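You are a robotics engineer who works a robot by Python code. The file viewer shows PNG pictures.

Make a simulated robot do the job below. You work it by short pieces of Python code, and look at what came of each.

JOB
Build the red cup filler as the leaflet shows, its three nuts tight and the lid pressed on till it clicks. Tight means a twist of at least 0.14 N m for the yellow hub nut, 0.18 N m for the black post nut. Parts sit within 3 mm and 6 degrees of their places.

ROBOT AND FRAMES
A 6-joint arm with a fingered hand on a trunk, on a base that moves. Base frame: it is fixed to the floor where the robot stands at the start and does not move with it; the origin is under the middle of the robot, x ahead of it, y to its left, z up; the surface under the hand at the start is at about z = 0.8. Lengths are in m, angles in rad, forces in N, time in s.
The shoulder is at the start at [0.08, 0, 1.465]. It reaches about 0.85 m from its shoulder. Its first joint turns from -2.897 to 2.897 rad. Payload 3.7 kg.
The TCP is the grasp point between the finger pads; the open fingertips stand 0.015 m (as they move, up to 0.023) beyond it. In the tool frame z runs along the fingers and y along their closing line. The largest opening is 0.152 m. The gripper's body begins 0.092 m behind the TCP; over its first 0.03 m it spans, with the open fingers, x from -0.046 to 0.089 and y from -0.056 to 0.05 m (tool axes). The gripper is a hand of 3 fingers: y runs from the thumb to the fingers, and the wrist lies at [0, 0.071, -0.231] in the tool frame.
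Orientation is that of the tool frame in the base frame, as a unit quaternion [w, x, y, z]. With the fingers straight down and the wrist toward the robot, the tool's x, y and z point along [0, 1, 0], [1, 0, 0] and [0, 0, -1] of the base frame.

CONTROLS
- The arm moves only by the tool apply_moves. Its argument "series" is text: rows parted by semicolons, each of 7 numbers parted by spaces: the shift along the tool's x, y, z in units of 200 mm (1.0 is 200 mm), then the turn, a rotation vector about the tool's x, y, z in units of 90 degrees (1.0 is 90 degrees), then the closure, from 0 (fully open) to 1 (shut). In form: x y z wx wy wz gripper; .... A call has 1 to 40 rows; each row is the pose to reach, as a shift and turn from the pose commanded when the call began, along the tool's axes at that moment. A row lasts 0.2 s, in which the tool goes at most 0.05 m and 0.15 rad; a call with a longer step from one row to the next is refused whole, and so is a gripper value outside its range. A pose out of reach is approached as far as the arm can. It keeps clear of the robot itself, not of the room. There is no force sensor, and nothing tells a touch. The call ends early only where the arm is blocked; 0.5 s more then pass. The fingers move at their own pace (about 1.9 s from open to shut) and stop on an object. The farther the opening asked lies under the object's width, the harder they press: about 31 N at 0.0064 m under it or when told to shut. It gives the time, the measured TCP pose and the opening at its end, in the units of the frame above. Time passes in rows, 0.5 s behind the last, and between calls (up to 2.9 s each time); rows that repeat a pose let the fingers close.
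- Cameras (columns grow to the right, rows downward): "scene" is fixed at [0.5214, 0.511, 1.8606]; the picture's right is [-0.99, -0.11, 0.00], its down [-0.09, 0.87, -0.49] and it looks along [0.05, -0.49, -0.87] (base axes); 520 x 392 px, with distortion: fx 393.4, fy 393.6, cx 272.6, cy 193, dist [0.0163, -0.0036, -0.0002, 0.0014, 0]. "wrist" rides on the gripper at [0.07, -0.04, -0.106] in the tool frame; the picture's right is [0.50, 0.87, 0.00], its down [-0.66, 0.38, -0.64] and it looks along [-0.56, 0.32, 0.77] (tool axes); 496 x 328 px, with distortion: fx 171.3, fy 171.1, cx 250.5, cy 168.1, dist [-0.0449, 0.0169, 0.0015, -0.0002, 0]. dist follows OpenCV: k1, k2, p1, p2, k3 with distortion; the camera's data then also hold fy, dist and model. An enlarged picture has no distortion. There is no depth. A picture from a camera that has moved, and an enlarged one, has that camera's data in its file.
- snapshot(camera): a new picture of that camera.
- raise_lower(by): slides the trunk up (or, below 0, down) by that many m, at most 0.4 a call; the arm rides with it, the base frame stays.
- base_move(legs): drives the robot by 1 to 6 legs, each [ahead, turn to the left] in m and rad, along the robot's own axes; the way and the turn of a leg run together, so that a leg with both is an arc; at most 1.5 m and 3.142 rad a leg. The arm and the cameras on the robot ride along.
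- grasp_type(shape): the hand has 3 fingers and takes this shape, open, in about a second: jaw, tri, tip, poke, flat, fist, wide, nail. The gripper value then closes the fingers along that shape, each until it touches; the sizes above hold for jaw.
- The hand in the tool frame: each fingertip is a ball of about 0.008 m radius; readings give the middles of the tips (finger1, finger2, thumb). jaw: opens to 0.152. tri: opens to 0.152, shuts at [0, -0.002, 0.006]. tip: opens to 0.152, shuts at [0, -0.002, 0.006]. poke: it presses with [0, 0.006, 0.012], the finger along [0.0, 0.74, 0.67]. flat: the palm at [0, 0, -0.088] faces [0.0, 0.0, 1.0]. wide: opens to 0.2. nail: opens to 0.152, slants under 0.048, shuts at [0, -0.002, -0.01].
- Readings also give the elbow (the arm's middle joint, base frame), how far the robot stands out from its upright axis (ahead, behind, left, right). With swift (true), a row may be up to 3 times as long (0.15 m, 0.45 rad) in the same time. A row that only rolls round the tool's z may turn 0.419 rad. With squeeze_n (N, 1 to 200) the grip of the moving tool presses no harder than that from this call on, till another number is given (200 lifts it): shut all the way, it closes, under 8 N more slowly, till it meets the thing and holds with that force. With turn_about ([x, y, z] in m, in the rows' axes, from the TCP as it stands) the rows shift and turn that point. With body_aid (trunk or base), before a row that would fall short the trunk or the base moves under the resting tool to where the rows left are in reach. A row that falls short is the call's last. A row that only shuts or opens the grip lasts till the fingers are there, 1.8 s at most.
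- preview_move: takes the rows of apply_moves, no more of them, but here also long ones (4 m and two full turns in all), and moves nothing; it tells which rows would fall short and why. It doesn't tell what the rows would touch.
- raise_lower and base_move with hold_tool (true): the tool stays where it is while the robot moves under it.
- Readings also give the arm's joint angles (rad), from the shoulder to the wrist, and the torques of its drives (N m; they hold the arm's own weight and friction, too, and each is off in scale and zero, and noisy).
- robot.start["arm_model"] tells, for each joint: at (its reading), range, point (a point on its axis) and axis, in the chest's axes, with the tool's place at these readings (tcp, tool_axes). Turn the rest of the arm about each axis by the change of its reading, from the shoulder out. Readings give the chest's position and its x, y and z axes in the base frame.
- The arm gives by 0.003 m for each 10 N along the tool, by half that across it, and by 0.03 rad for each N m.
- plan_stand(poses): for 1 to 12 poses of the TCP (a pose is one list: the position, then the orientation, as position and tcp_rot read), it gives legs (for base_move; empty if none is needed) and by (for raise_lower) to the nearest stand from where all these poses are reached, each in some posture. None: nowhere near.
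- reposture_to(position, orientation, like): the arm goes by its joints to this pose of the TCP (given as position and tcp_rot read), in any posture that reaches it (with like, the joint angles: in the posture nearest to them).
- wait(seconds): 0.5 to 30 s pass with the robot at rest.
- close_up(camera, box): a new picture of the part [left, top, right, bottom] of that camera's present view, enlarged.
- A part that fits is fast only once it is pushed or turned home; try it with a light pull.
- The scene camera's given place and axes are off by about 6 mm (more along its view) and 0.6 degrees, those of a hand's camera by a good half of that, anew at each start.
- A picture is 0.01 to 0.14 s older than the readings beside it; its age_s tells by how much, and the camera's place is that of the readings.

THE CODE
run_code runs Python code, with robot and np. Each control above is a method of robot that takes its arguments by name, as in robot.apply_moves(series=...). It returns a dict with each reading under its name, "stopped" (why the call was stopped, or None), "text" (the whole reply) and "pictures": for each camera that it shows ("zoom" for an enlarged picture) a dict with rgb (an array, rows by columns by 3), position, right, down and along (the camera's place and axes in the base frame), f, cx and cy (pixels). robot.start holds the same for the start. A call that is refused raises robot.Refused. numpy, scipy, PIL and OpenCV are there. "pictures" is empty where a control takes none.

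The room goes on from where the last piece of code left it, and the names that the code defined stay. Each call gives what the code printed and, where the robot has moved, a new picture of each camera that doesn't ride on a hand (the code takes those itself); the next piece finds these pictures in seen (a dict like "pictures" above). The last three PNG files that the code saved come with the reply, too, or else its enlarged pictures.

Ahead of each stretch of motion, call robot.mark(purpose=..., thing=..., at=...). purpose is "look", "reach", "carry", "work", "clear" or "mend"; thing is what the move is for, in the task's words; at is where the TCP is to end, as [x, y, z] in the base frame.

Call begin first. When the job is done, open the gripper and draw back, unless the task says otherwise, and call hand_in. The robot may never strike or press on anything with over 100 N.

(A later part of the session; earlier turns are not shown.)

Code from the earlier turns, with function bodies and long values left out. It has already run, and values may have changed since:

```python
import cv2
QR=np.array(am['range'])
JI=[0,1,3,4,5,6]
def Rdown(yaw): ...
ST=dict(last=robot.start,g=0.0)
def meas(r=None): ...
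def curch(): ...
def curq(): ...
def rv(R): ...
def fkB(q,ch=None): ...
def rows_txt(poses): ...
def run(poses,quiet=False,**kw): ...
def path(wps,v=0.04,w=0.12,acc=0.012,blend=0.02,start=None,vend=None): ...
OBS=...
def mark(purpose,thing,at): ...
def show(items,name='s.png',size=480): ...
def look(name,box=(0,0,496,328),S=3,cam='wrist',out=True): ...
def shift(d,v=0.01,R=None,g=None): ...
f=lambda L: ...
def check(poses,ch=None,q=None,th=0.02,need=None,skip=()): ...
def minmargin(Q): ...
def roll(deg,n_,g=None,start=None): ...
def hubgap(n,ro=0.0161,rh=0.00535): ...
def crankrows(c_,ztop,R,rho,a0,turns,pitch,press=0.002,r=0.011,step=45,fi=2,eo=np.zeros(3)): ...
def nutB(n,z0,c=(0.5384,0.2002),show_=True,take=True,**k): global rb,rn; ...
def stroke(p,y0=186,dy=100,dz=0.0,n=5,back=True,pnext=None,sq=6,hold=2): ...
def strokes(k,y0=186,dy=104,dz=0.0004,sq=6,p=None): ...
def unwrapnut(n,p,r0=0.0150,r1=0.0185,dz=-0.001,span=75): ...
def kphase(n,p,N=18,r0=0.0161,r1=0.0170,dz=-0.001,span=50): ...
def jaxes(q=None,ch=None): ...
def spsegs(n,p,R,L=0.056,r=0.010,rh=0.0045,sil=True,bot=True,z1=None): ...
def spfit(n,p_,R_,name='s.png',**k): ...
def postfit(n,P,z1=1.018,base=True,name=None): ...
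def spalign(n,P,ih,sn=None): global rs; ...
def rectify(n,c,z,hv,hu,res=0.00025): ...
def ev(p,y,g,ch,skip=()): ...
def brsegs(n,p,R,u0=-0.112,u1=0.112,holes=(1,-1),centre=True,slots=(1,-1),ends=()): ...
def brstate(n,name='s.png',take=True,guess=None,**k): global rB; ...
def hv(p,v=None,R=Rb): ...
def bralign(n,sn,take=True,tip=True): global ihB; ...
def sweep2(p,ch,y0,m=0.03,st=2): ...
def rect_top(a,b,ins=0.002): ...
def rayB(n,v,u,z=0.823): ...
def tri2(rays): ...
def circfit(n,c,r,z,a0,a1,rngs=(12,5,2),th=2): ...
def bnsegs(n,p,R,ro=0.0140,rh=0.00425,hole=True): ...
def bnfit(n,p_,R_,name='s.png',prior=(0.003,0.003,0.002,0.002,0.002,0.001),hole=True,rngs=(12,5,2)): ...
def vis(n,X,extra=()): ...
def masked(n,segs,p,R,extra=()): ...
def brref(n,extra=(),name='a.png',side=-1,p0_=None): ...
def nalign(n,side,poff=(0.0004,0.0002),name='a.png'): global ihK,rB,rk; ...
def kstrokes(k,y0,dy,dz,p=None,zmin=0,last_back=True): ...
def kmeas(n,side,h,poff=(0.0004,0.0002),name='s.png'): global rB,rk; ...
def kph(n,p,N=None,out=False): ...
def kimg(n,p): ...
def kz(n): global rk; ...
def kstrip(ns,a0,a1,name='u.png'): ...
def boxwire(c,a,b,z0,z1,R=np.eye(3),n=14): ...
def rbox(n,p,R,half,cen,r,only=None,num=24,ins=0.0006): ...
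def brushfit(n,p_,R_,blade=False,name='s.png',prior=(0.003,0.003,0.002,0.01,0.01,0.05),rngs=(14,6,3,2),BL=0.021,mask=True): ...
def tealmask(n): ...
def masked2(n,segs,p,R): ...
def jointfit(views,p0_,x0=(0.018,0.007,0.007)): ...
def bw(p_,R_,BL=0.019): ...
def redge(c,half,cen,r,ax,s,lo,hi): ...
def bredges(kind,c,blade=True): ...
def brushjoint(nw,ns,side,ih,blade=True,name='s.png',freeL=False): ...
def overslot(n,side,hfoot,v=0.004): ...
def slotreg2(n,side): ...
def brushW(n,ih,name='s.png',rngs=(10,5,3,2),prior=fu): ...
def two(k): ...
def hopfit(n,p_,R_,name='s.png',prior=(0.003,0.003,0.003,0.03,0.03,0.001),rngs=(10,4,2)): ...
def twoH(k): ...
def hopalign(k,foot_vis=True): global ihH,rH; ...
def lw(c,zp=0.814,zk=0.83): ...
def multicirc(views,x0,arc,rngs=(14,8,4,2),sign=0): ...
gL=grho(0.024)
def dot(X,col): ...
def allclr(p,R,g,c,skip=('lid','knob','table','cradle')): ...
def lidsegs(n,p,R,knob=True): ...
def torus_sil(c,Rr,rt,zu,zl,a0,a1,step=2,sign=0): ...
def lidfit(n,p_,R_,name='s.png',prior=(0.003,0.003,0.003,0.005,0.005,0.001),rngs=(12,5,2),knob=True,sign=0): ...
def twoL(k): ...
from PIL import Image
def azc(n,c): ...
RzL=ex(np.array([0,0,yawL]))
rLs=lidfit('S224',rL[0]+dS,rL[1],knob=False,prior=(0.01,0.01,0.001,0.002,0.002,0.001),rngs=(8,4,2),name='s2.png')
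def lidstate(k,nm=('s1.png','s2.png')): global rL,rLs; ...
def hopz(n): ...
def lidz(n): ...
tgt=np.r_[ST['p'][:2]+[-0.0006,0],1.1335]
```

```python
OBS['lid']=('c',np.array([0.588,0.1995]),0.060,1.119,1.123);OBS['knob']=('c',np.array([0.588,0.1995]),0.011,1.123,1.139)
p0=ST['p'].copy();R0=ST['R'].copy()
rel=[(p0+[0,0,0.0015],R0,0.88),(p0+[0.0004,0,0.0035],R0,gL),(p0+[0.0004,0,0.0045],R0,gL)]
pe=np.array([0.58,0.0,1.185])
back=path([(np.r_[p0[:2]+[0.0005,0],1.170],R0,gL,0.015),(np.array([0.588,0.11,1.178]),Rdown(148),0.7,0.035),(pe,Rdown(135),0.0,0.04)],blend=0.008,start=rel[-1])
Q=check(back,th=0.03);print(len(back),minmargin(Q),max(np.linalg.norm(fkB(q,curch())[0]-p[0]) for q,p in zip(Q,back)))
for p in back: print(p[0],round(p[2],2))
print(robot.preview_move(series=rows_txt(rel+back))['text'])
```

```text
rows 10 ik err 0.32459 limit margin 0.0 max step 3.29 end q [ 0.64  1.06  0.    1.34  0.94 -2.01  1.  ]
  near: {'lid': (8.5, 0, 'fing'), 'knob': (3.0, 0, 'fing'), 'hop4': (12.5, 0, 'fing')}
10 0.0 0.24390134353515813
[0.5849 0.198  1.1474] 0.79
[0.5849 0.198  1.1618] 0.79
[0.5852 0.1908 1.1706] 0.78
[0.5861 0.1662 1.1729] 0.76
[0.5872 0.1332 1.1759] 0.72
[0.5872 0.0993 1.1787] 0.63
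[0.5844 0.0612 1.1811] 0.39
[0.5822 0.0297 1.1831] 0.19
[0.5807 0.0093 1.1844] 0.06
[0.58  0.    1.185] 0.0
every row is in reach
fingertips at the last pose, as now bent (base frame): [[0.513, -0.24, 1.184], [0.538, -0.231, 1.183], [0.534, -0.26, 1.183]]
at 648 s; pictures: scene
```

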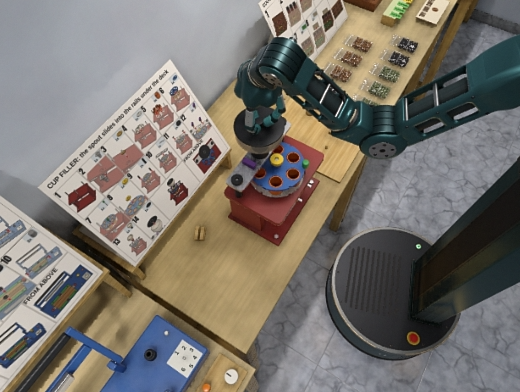

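```python
for mid,ym,pe,ye in [((0.60,0.11,1.168),155,(0.62,0.0,1.165),150),((0.60,0.11,1.168),150,(0.63,0.0,1.16),140),((0.595,0.11,1.168),158,(0.61,0.0,1.16),158),((0.60,0.11,1.168),148,(0.62,-0.02,1.15),135)]:
    back=path([(np.r_[p0[:2]+[0.0005,0],1.167],R0,gL,0.015),(np.array(mid),Rdown(ym),0.7,0.035),(np.array(pe),Rdown(ye),0.0,0.04)],blend=0.006,start=rel[-1])
    Q=check(back,th=0.03);print(mid,pe,len(back),round(minmargin(Q),3))
```

```text
rows 10 ik err 0.38856 limit margin 0.0 max step 3.29 end q [ 0.56  1.08  0.    1.46  0.46 -2.01  0.38]
  near: {'lid': (8.3, 0, 'fing'), 'knob': (3.0, 0, 'fing'), 'hop4': (12.3, 0, 'fing')}
(0.6, 0.11, 1.168) (0.62, 0.0, 1.165) 10 0.0
rows 10 ik err 0.31653 limit margin 0.0 max step 3.29 end q [ 0.49  1.1   0.    1.05  0.31 -2.01  0.41]
  near: {'lid': (8.4, 0, 'fing'), 'knob': (3.0, 0, 'fing'), 'hop4': (12.4, 0, 'fing')}
(0.6, 0.11, 1.168) (0.63, 0.0, 1.16) 10 0.0
rows 10 ik err 0.45585 limit margin 0.0 max step 3.29 end q [ 0.62  1.07  0.    1.58  0.58 -2.01  0.34]
  near: {'lid': (8.3, 0, 'fing'), 'knob': (2.9, 0, 'fing'), 'hop4': (12.3, 0, 'fing')}
(0.595, 0.11, 1.168) (0.61, 0.0, 1.16) 10 0.0
rows 11 ik err 0.3045 limit margin 0.0 max step 3.29 end q [ 0.54  1.05  0.    1.11  0.38 -2.01  0.49]
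  near: {'lid': (7.8, 0, 'fing'), 'knob': (2.8, 0, 'fing'), 'hop4': (11.8, 0, 'fing')}
(0.6, 0.11, 1.168) (0.62, -0.02, 1.15) 11 0.0
at 648 s; pictures: none, as the robot has not moved
```

```python
print(QR,JI)
print(np.round(np.array(Q),2))
```

```text
[[-2.8623  2.8623]
 [-1.1519  2.1642]
 [ 0.      0.    ]
 [ 0.0349  2.5656]
 [-2.8623  2.8623]
 [-2.0071  0.9599]
 [-3.002   3.002 ]] [0, 1, 3, 4, 5, 6]
[[ 0.13  0.99  0.    1.28  0.57 -2.01  0.7 ]
 [ 0.15  1.02  0.    1.28  0.63 -2.01  0.75]
 [ 0.17  1.04  0.    1.28  0.67 -2.01  0.79]
 [ 0.23  1.03  0.    1.3   0.69 -2.01  0.8 ]
 [ 0.29  1.04  0.    1.3   0.7  -2.01  0.81]
 [ 0.36  1.04  0.    1.3   0.69 -2.01  0.79]
 [ 0.42  1.03  0.    1.29  0.64 -2.01  0.74]
 [ 0.48  1.03  0.    1.26  0.56 -2.01  0.66]
 [ 0.51  1.04  0.    1.2   0.47 -2.01  0.58]
 [ 0.53  1.05  0.    1.14  0.41 -2.01  0.52]
 [ 0.54  1.05  0.    1.11  0.38 -2.01  0.49]]
at 648 s; pictures: none, as the robot has not moved
```

```python
print(curq(),curch(),fkB(curq(),curch())[0],ST['p'])
print(ST['last']['text']);print(ST['R'],R0, Rdown(158))
```

```text
[-0.105  0.576  0.     1.777 -0.499 -1.785 -2.59 ] (array([0.0523, 0.0291, 1.4755]), array([[ 0.9515, -0.3076, -0.0004],
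       [ 0.3076,  0.9515,  0.0001],
       [ 0.0003, -0.0001,  1.    ]])) [0.5858 0.1994 1.1385] [0.5845 0.198  1.1335]
clock: 648.0
position: [0.615, -0.0649, 1.1379]
tcp_rot: [0.002, -0.367, 0.93, -0.005]
width: 0.0242
shape: jaw
fingertips: [[0.0124, 0.0083, 0.0037], [-0.0138, 0.0085, 0.0039], [-0.0002, -0.0182, 0.0047]]
joint angles: [-0.105, 0.576, 0.0, 1.777, -0.499, -1.785, -2.59]
joint torques: [0.5, 9.32, 0.4, 1.43, -0.22, 0.37, -0.14]
elbow: [0.3558, -0.0074, 1.2075]
joints allow a turn about the tool's z of: [0.524, -0.524]
trunk travel left (down, up): [-0.836, 0.004]
robot x, y, heading: [0.0639, 0.0042, -0.122]
stands out: [0.615, 0.268, 0.304, 0.304]
chest position: [0.0597, 0.0044, 1.4755]
chest axes: [[0.9927, -0.1206, 0.0003], [0.1206, 0.9927, -0.0001], [-0.0003, 0.0002, 1.0]]
[[-0.374  -0.9274  0.0065]
 [-0.9274  0.374  -0.    ]
 [-0.0024 -0.006  -1.    ]] [[-0.374  -0.9274  0.0065]
 [-0.9274  0.374  -0.    ]
 [-0.0024 -0.006  -1.    ]] [[-0.3746 -0.9272  0.    ]
 [-0.9272  0.3746  0.    ]
 [-0.      0.     -1.    ]]
at 648 s; pictures: none, as the robot has not moved
```

```python
Rn=ST['R'].copy()
M_=np.array(robot.start['arm_model']['tool_axes']).T;U_,_,V_=np.linalg.svd(M_);R0=U_@V_
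print(np.degrees(rv(fkB(curq())[1]@meas()[1].T)))
for mid,ym,pe,ye in [((0.60,0.11,1.168),150,(0.62,0.0,1.165),140),((0.595,0.11,1.168),148,(0.60,-0.02,1.165),135)]:
    back=path([(np.r_[p0[:2]+[0.0005,0],1.167],Rn,gL,0.015),(np.array(mid),Rdown(ym),0.7,0.035),(np.array(pe),Rdown(ye),0.0,0.04)],blend=0.006,start=rel[-1])
    Q=check(back,th=0.03);print(mid,pe,len(back),round(minmargin(Q),3))
    check(back[2:],th=0.03,q=Q[1])
for p in back: print(p[0],round(p[2],2))
print(robot.preview_move(series=rows_txt(rel+back))['text'])
```

```text
[ 0.097  -0.1268  0.0186]
rows 10 ik err 0.0 limit margin 0.138 max step 0.08 end q [ 0.33  0.65  0.    1.75 -0.43 -1.8  -2.69]
  near: {'lid': (8.3, 0, 'fing'), 'knob': (3.0, 0, 'fing'), 'hop4': (12.3, 0, 'fing')}
(0.6, 0.11, 1.168) (0.62, 0.0, 1.165) 10 0.138
rows 8 ik err 0.0 limit margin 0.138 max step 0.08 end q [ 0.33  0.65  0.    1.75 -0.43 -1.8  -2.69]
  near: {'lid': (28.3, 0, 'fing'), 'knob': (12.7, 1, 'fing')}
rows 10 ik err 0.0 limit margin 0.122 max step 0.09 end q [ 0.37  0.62  0.    1.82 -0.46 -1.85 -2.68]
  near: {'lid': (9.0, 0, 'fing'), 'knob': (3.1, 0, 'fing'), 'hop4': (13.0, 0, 'fing')}
(0.595, 0.11, 1.168) (0.6, -0.02, 1.165) 10 0.122
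rows 8 ik err 0.0 limit margin 0.122 max step 0.09 end q [ 0.37  0.62  0.    1.82 -0.46 -1.85 -2.68]
  near: {'lid': (28.3, 0, 'fing'), 'knob': (12.5, 0, 'fing')}
[0.5849 0.198  1.1478] 0.79
[0.585  0.1979 1.1625] 0.79
[0.5865 0.1846 1.1672] 0.78
[0.5898 0.1557 1.1675] 0.75
[0.5937 0.1213 1.1679] 0.71
[0.596  0.0844 1.1674] 0.56
[0.5975 0.0448 1.1665] 0.35
[0.5988 0.0114 1.1657] 0.17
[ 0.5996 -0.0102  1.1652] 0.05
[ 0.6   -0.02   1.165] 0.0
every row is in reach
fingertips at the last pose, as now bent (base frame): [[0.523, -0.267, 1.164], [0.548, -0.257, 1.164], [0.544, -0.287, 1.163]]
at 648 s; pictures: scene
```

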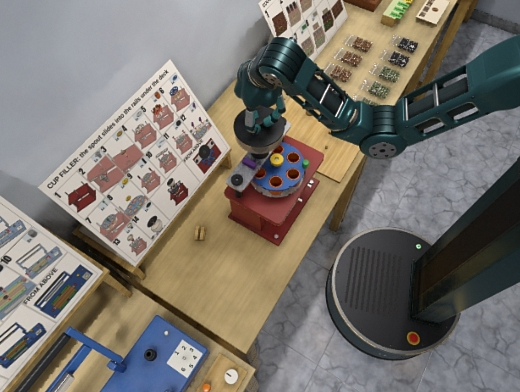

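```python
mark('clear','lid',pe)
r=run(rel)
assert r['width']>0.03 and not r['stopped']
r=run(back)
look('S230',(200,80,340,250),S=5,cam='scene')
look('W230',S=3)
```

```text
t 649.1 tcp [0.587  0.1989 1.1396] err mm [2.0794 0.882  1.6   ] rot err deg [-0.15  0.04 -0.12] w 0.03 stop None
  q [-0.103, 0.579, 0.0, 1.778, -0.499, -1.794, -2.595] tau [0.12, 10.95, 0.0, 2.73, -0.35, 0.5, -0.16] chest [0.0527 0.0292 1.4754] tips [[0.0162, 0.009, 0.0038], [-0.0171, 0.0099, 0.0046], [0.0004, -0.022, 0.005]]
Traceback (most recent call last):
  File "code390", line 3, in <module>
    assert r['width']>0.03 and not r['stopped']
           ^^^^^^^^^^^^^^^^^^^^^^^^^^^^^^^^^^^^
AssertionError
at 649 s; pictures: scene
```

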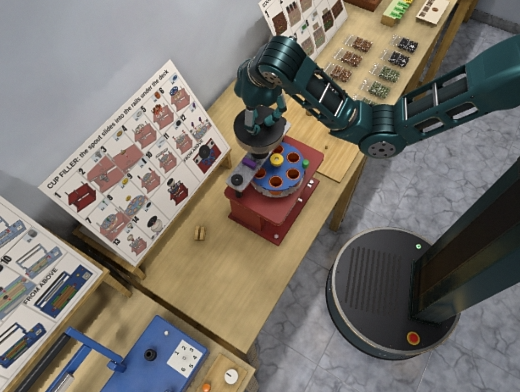

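```python
twoL(230);show([('W230',np.array([0.588,0.1995,1.131]),0.035,[]),('S230',np.array([0.588,0.1985,1.131]),0.04,[])],'s1.png',size=700)
```

```text
at 649 s; pictures: s1.png
```

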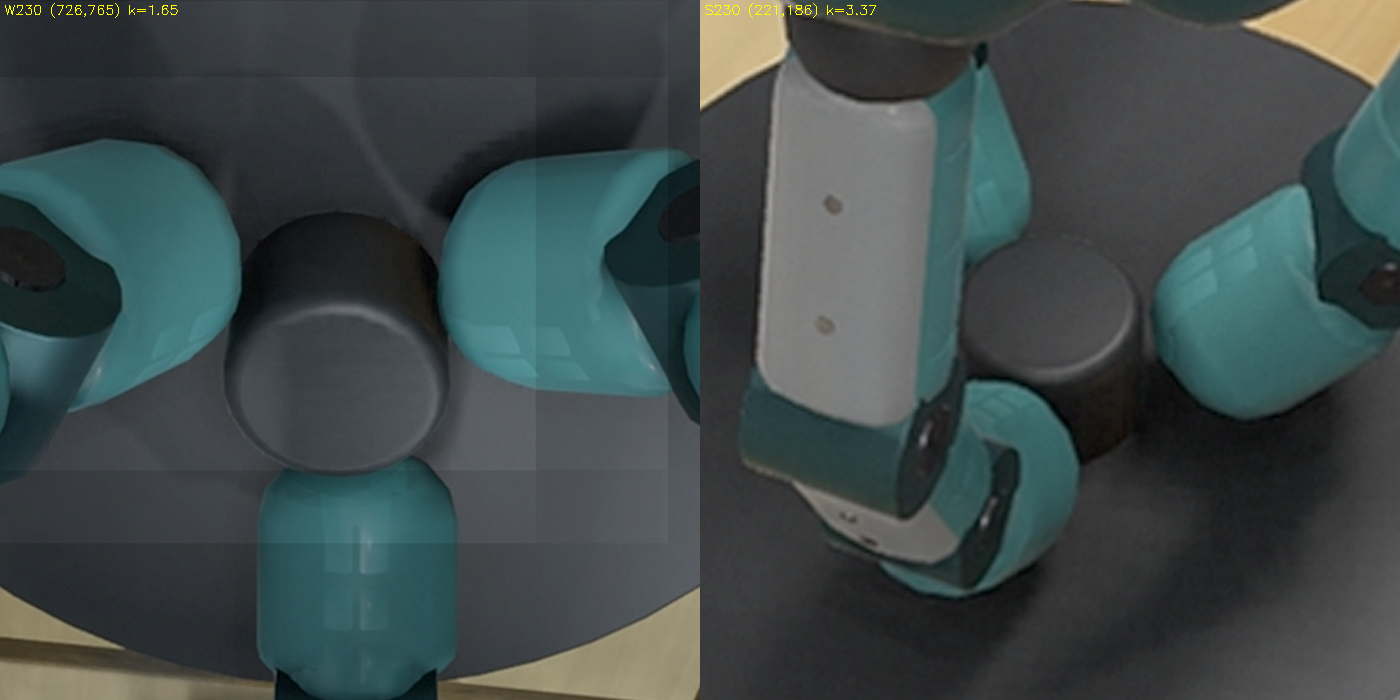

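```python
pA=ST['p'].copy()
back=path([(pA+[0,0,0.004],Rn,0.70,0.004),(np.r_[pA[:2],1.167],Rn,0.66,0.015),(np.array(mid),Rdown(ym),0.6,0.035),(np.array(pe),Rdown(ye),0.0,0.04)],blend=0.006)
Q=check(back,th=0.03,need=0.002);print(minmargin(Q))
mark('clear','lid',pe)
r=run(back)
look('S231',(200,80,340,250),S=5,cam='scene')
look('W231',S=3)
```

```text
rows 11 ik err 1e-05 limit margin 0.12 max step 0.08 end q [ 0.37  0.62  0.    1.82 -0.46 -1.85 -2.68]
  near: {'lid': (3.0, 0, 'fing'), 'knob': (9.2, 0, 'fing'), 'hop4': (7.0, 0, 'fing')}
0.12030852581417584
t 651.8 tcp [ 0.6016 -0.0178  1.1667] err mm [1.5513 2.1714 1.7   ] rot err deg [0.09 0.07 0.24] w 0.1138 stop None
  q [0.368, 0.625, 0.0, 1.82, -0.461, -1.857, -2.683] tau [0.69, 10.2, 0.24, 2.05, -0.27, 0.59, -0.12] chest [0.0529 0.0288 1.4754] tips [[0.0587, 0.0339, 0.0066], [-0.0584, 0.0349, 0.0075], [-0.0006, -0.0688, 0.0066]]
at 652 s; pictures: scene, S231.png, W231.png
```

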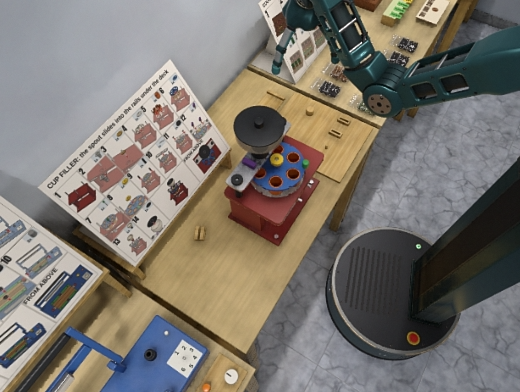

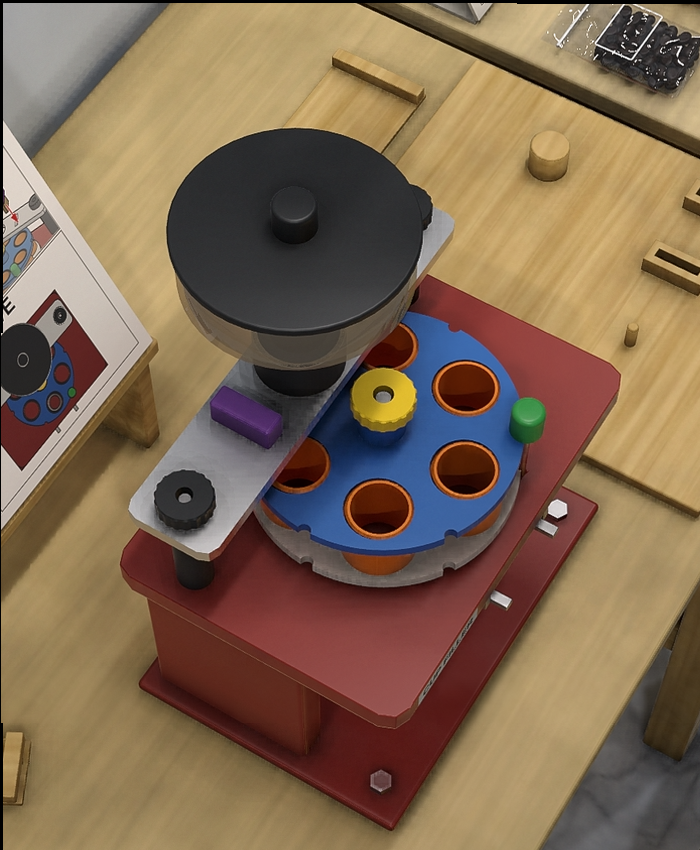

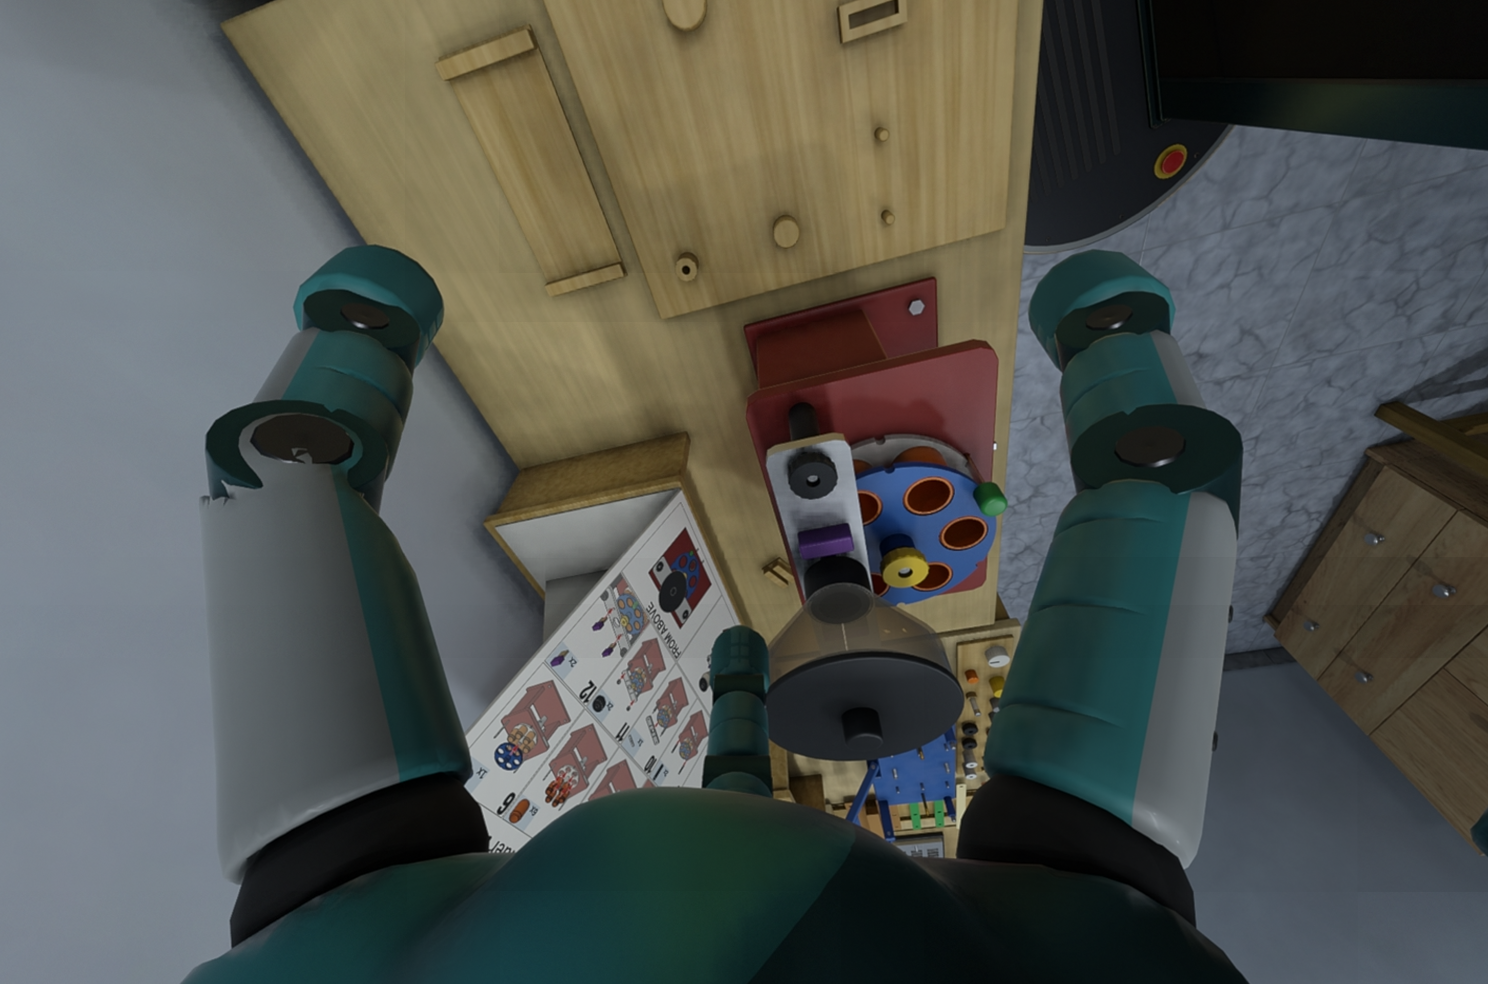

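```python
twoL(232);print(lidz('S232'));hopz('S232')
lidfit('S232',rLs[0],RzL,knob=False,prior=(0.01,0.01,0.001,0.03,0.03,0.001),rngs=(8,4,2),name=None)
look('leafF',(30,50,240,280),S=6,cam='scene')
now=robot.snapshot(camera='scene')['pictures']['scene']['rgb'];st=robot.start['pictures']['scene']['rgb']
Image.fromarray(cv2.resize(np.hstack([st,now]),None,fx=1.9,fy=1.9,interpolation=cv2.INTER_CUBIC)).save('cmp.png')
look('Wside',(235,125,350,260),S=6)
```

```text
fit [0.5886 0.198  1.1218] rot deg [-0.   -0.   25.97] med res 0.27 n 173
3.406753686085784
fit [0.5885 0.1981 1.1125] rot deg [ 0.01  0.   -0.  ] med res 0.17 n 72
fit [0.5883 0.1983 1.1223] rot deg [-0.16 -0.06 25.97] med res 0.09 n 177
at 652 s; pictures: leafF.png, cmp.png, Wside.png
```

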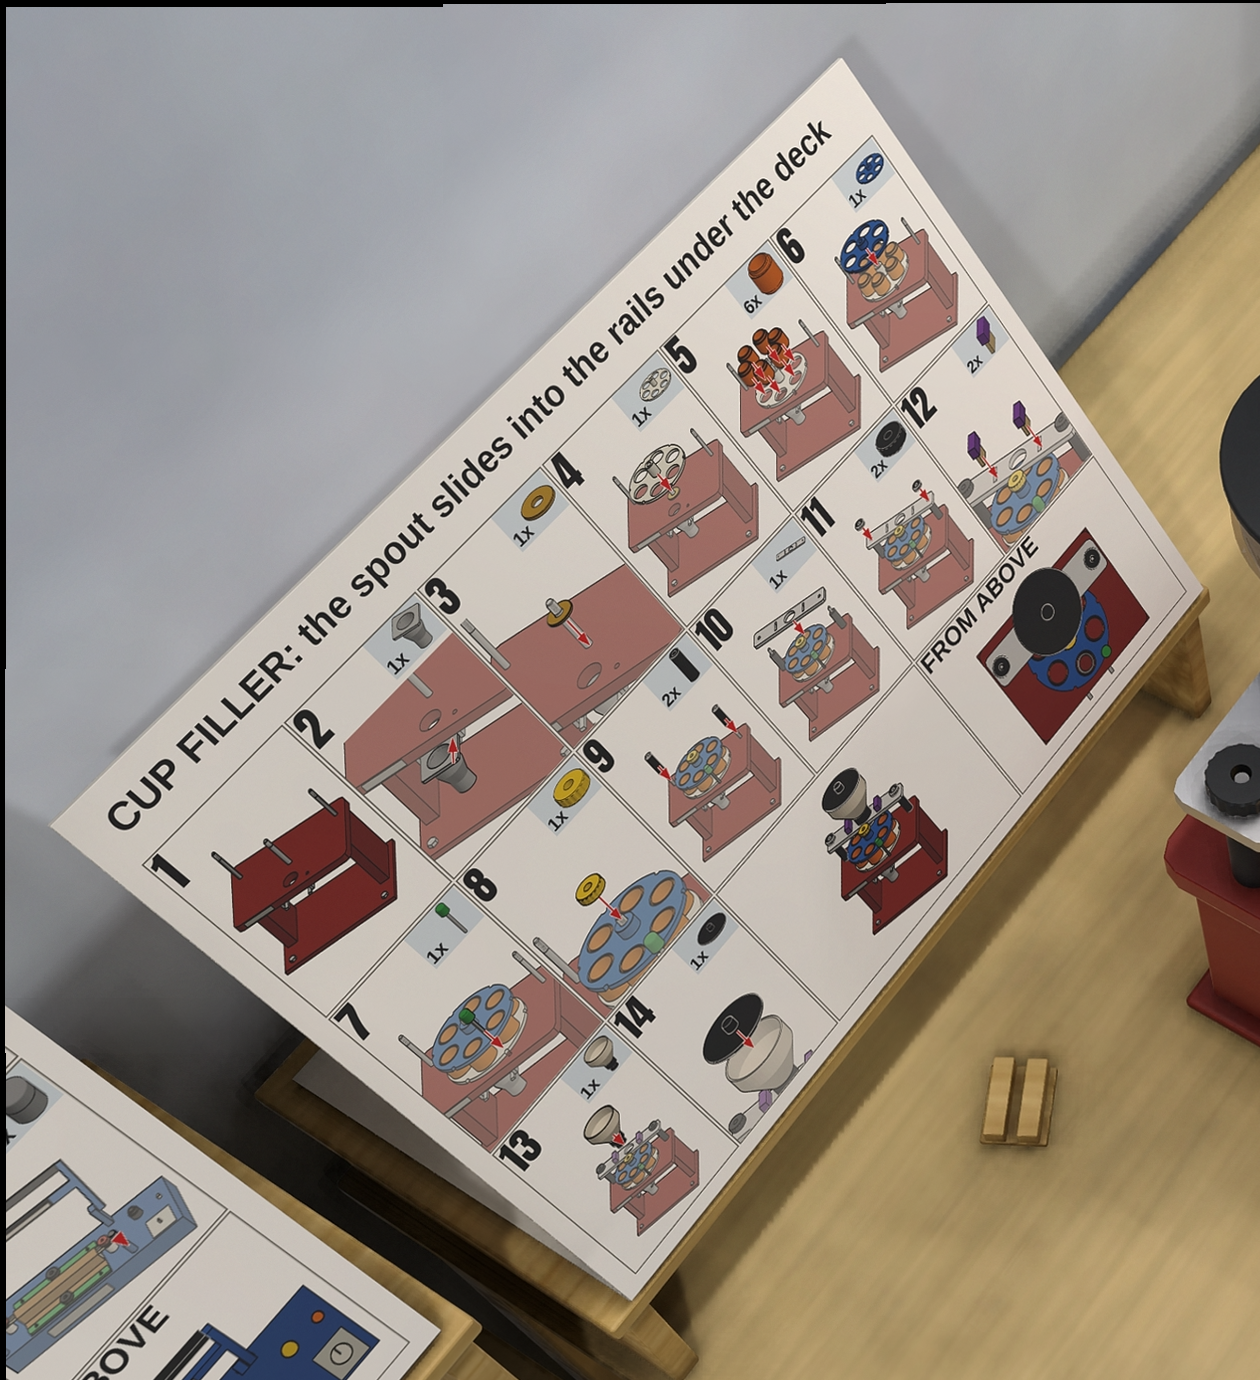

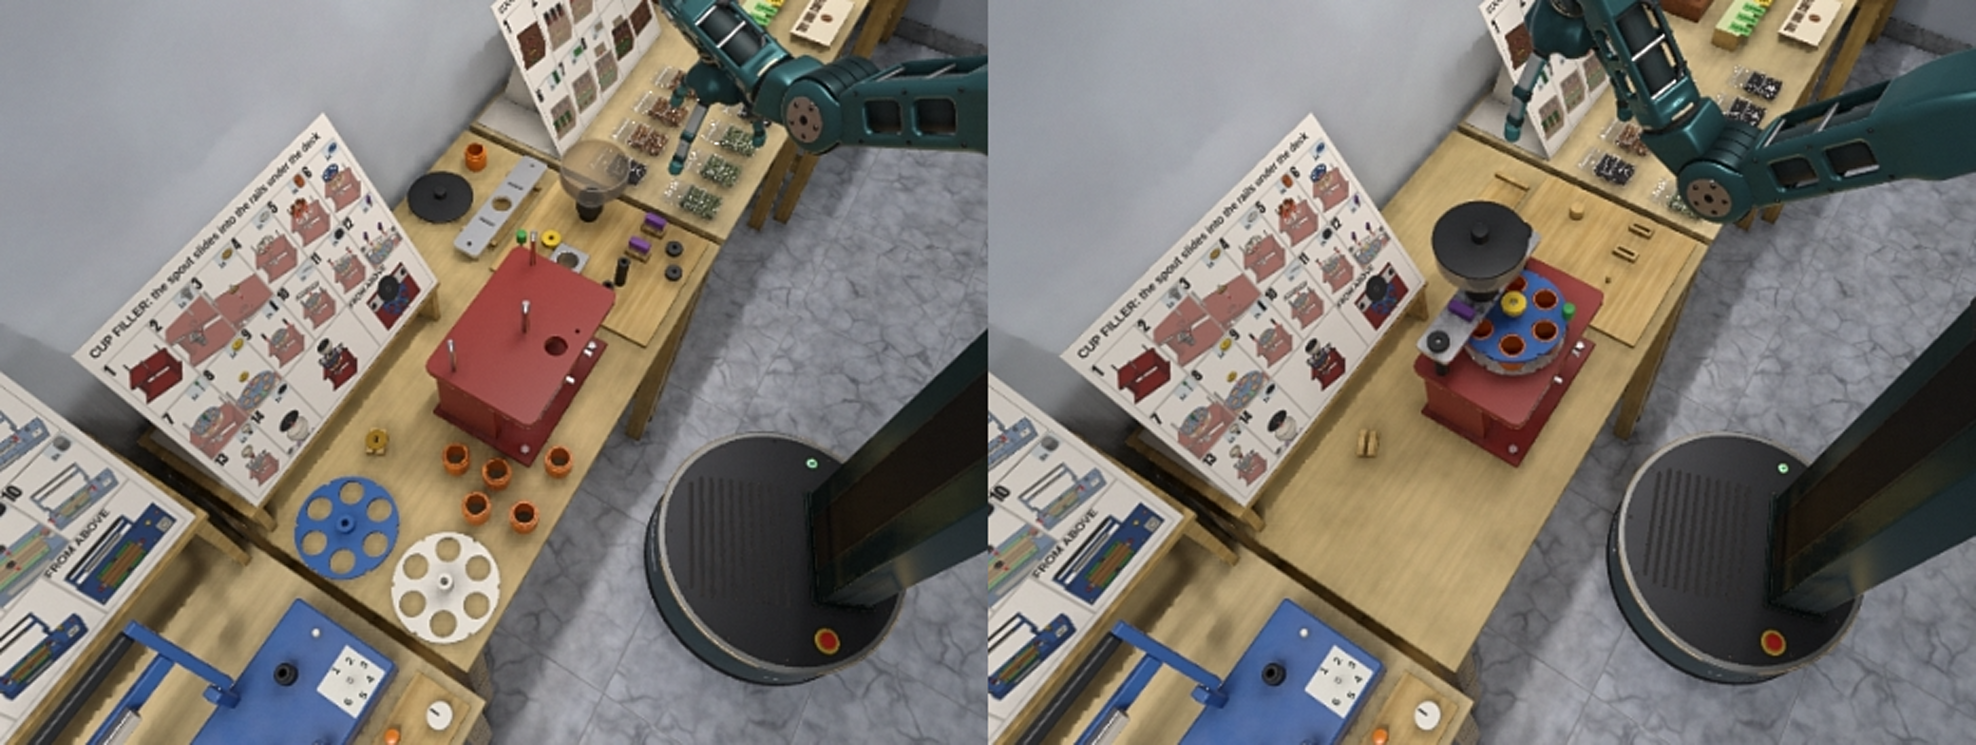

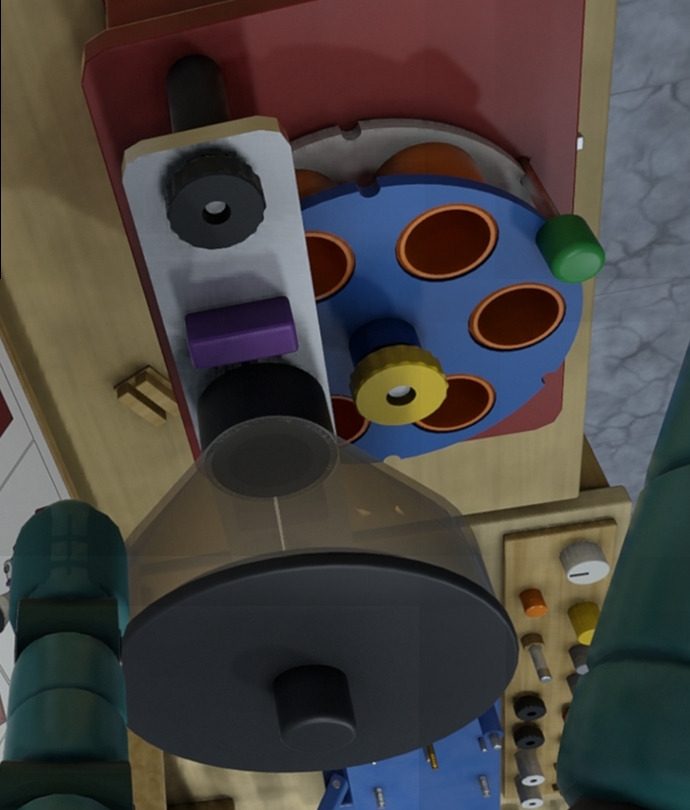

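Request:
hand_in()

```text
Handed in.
```

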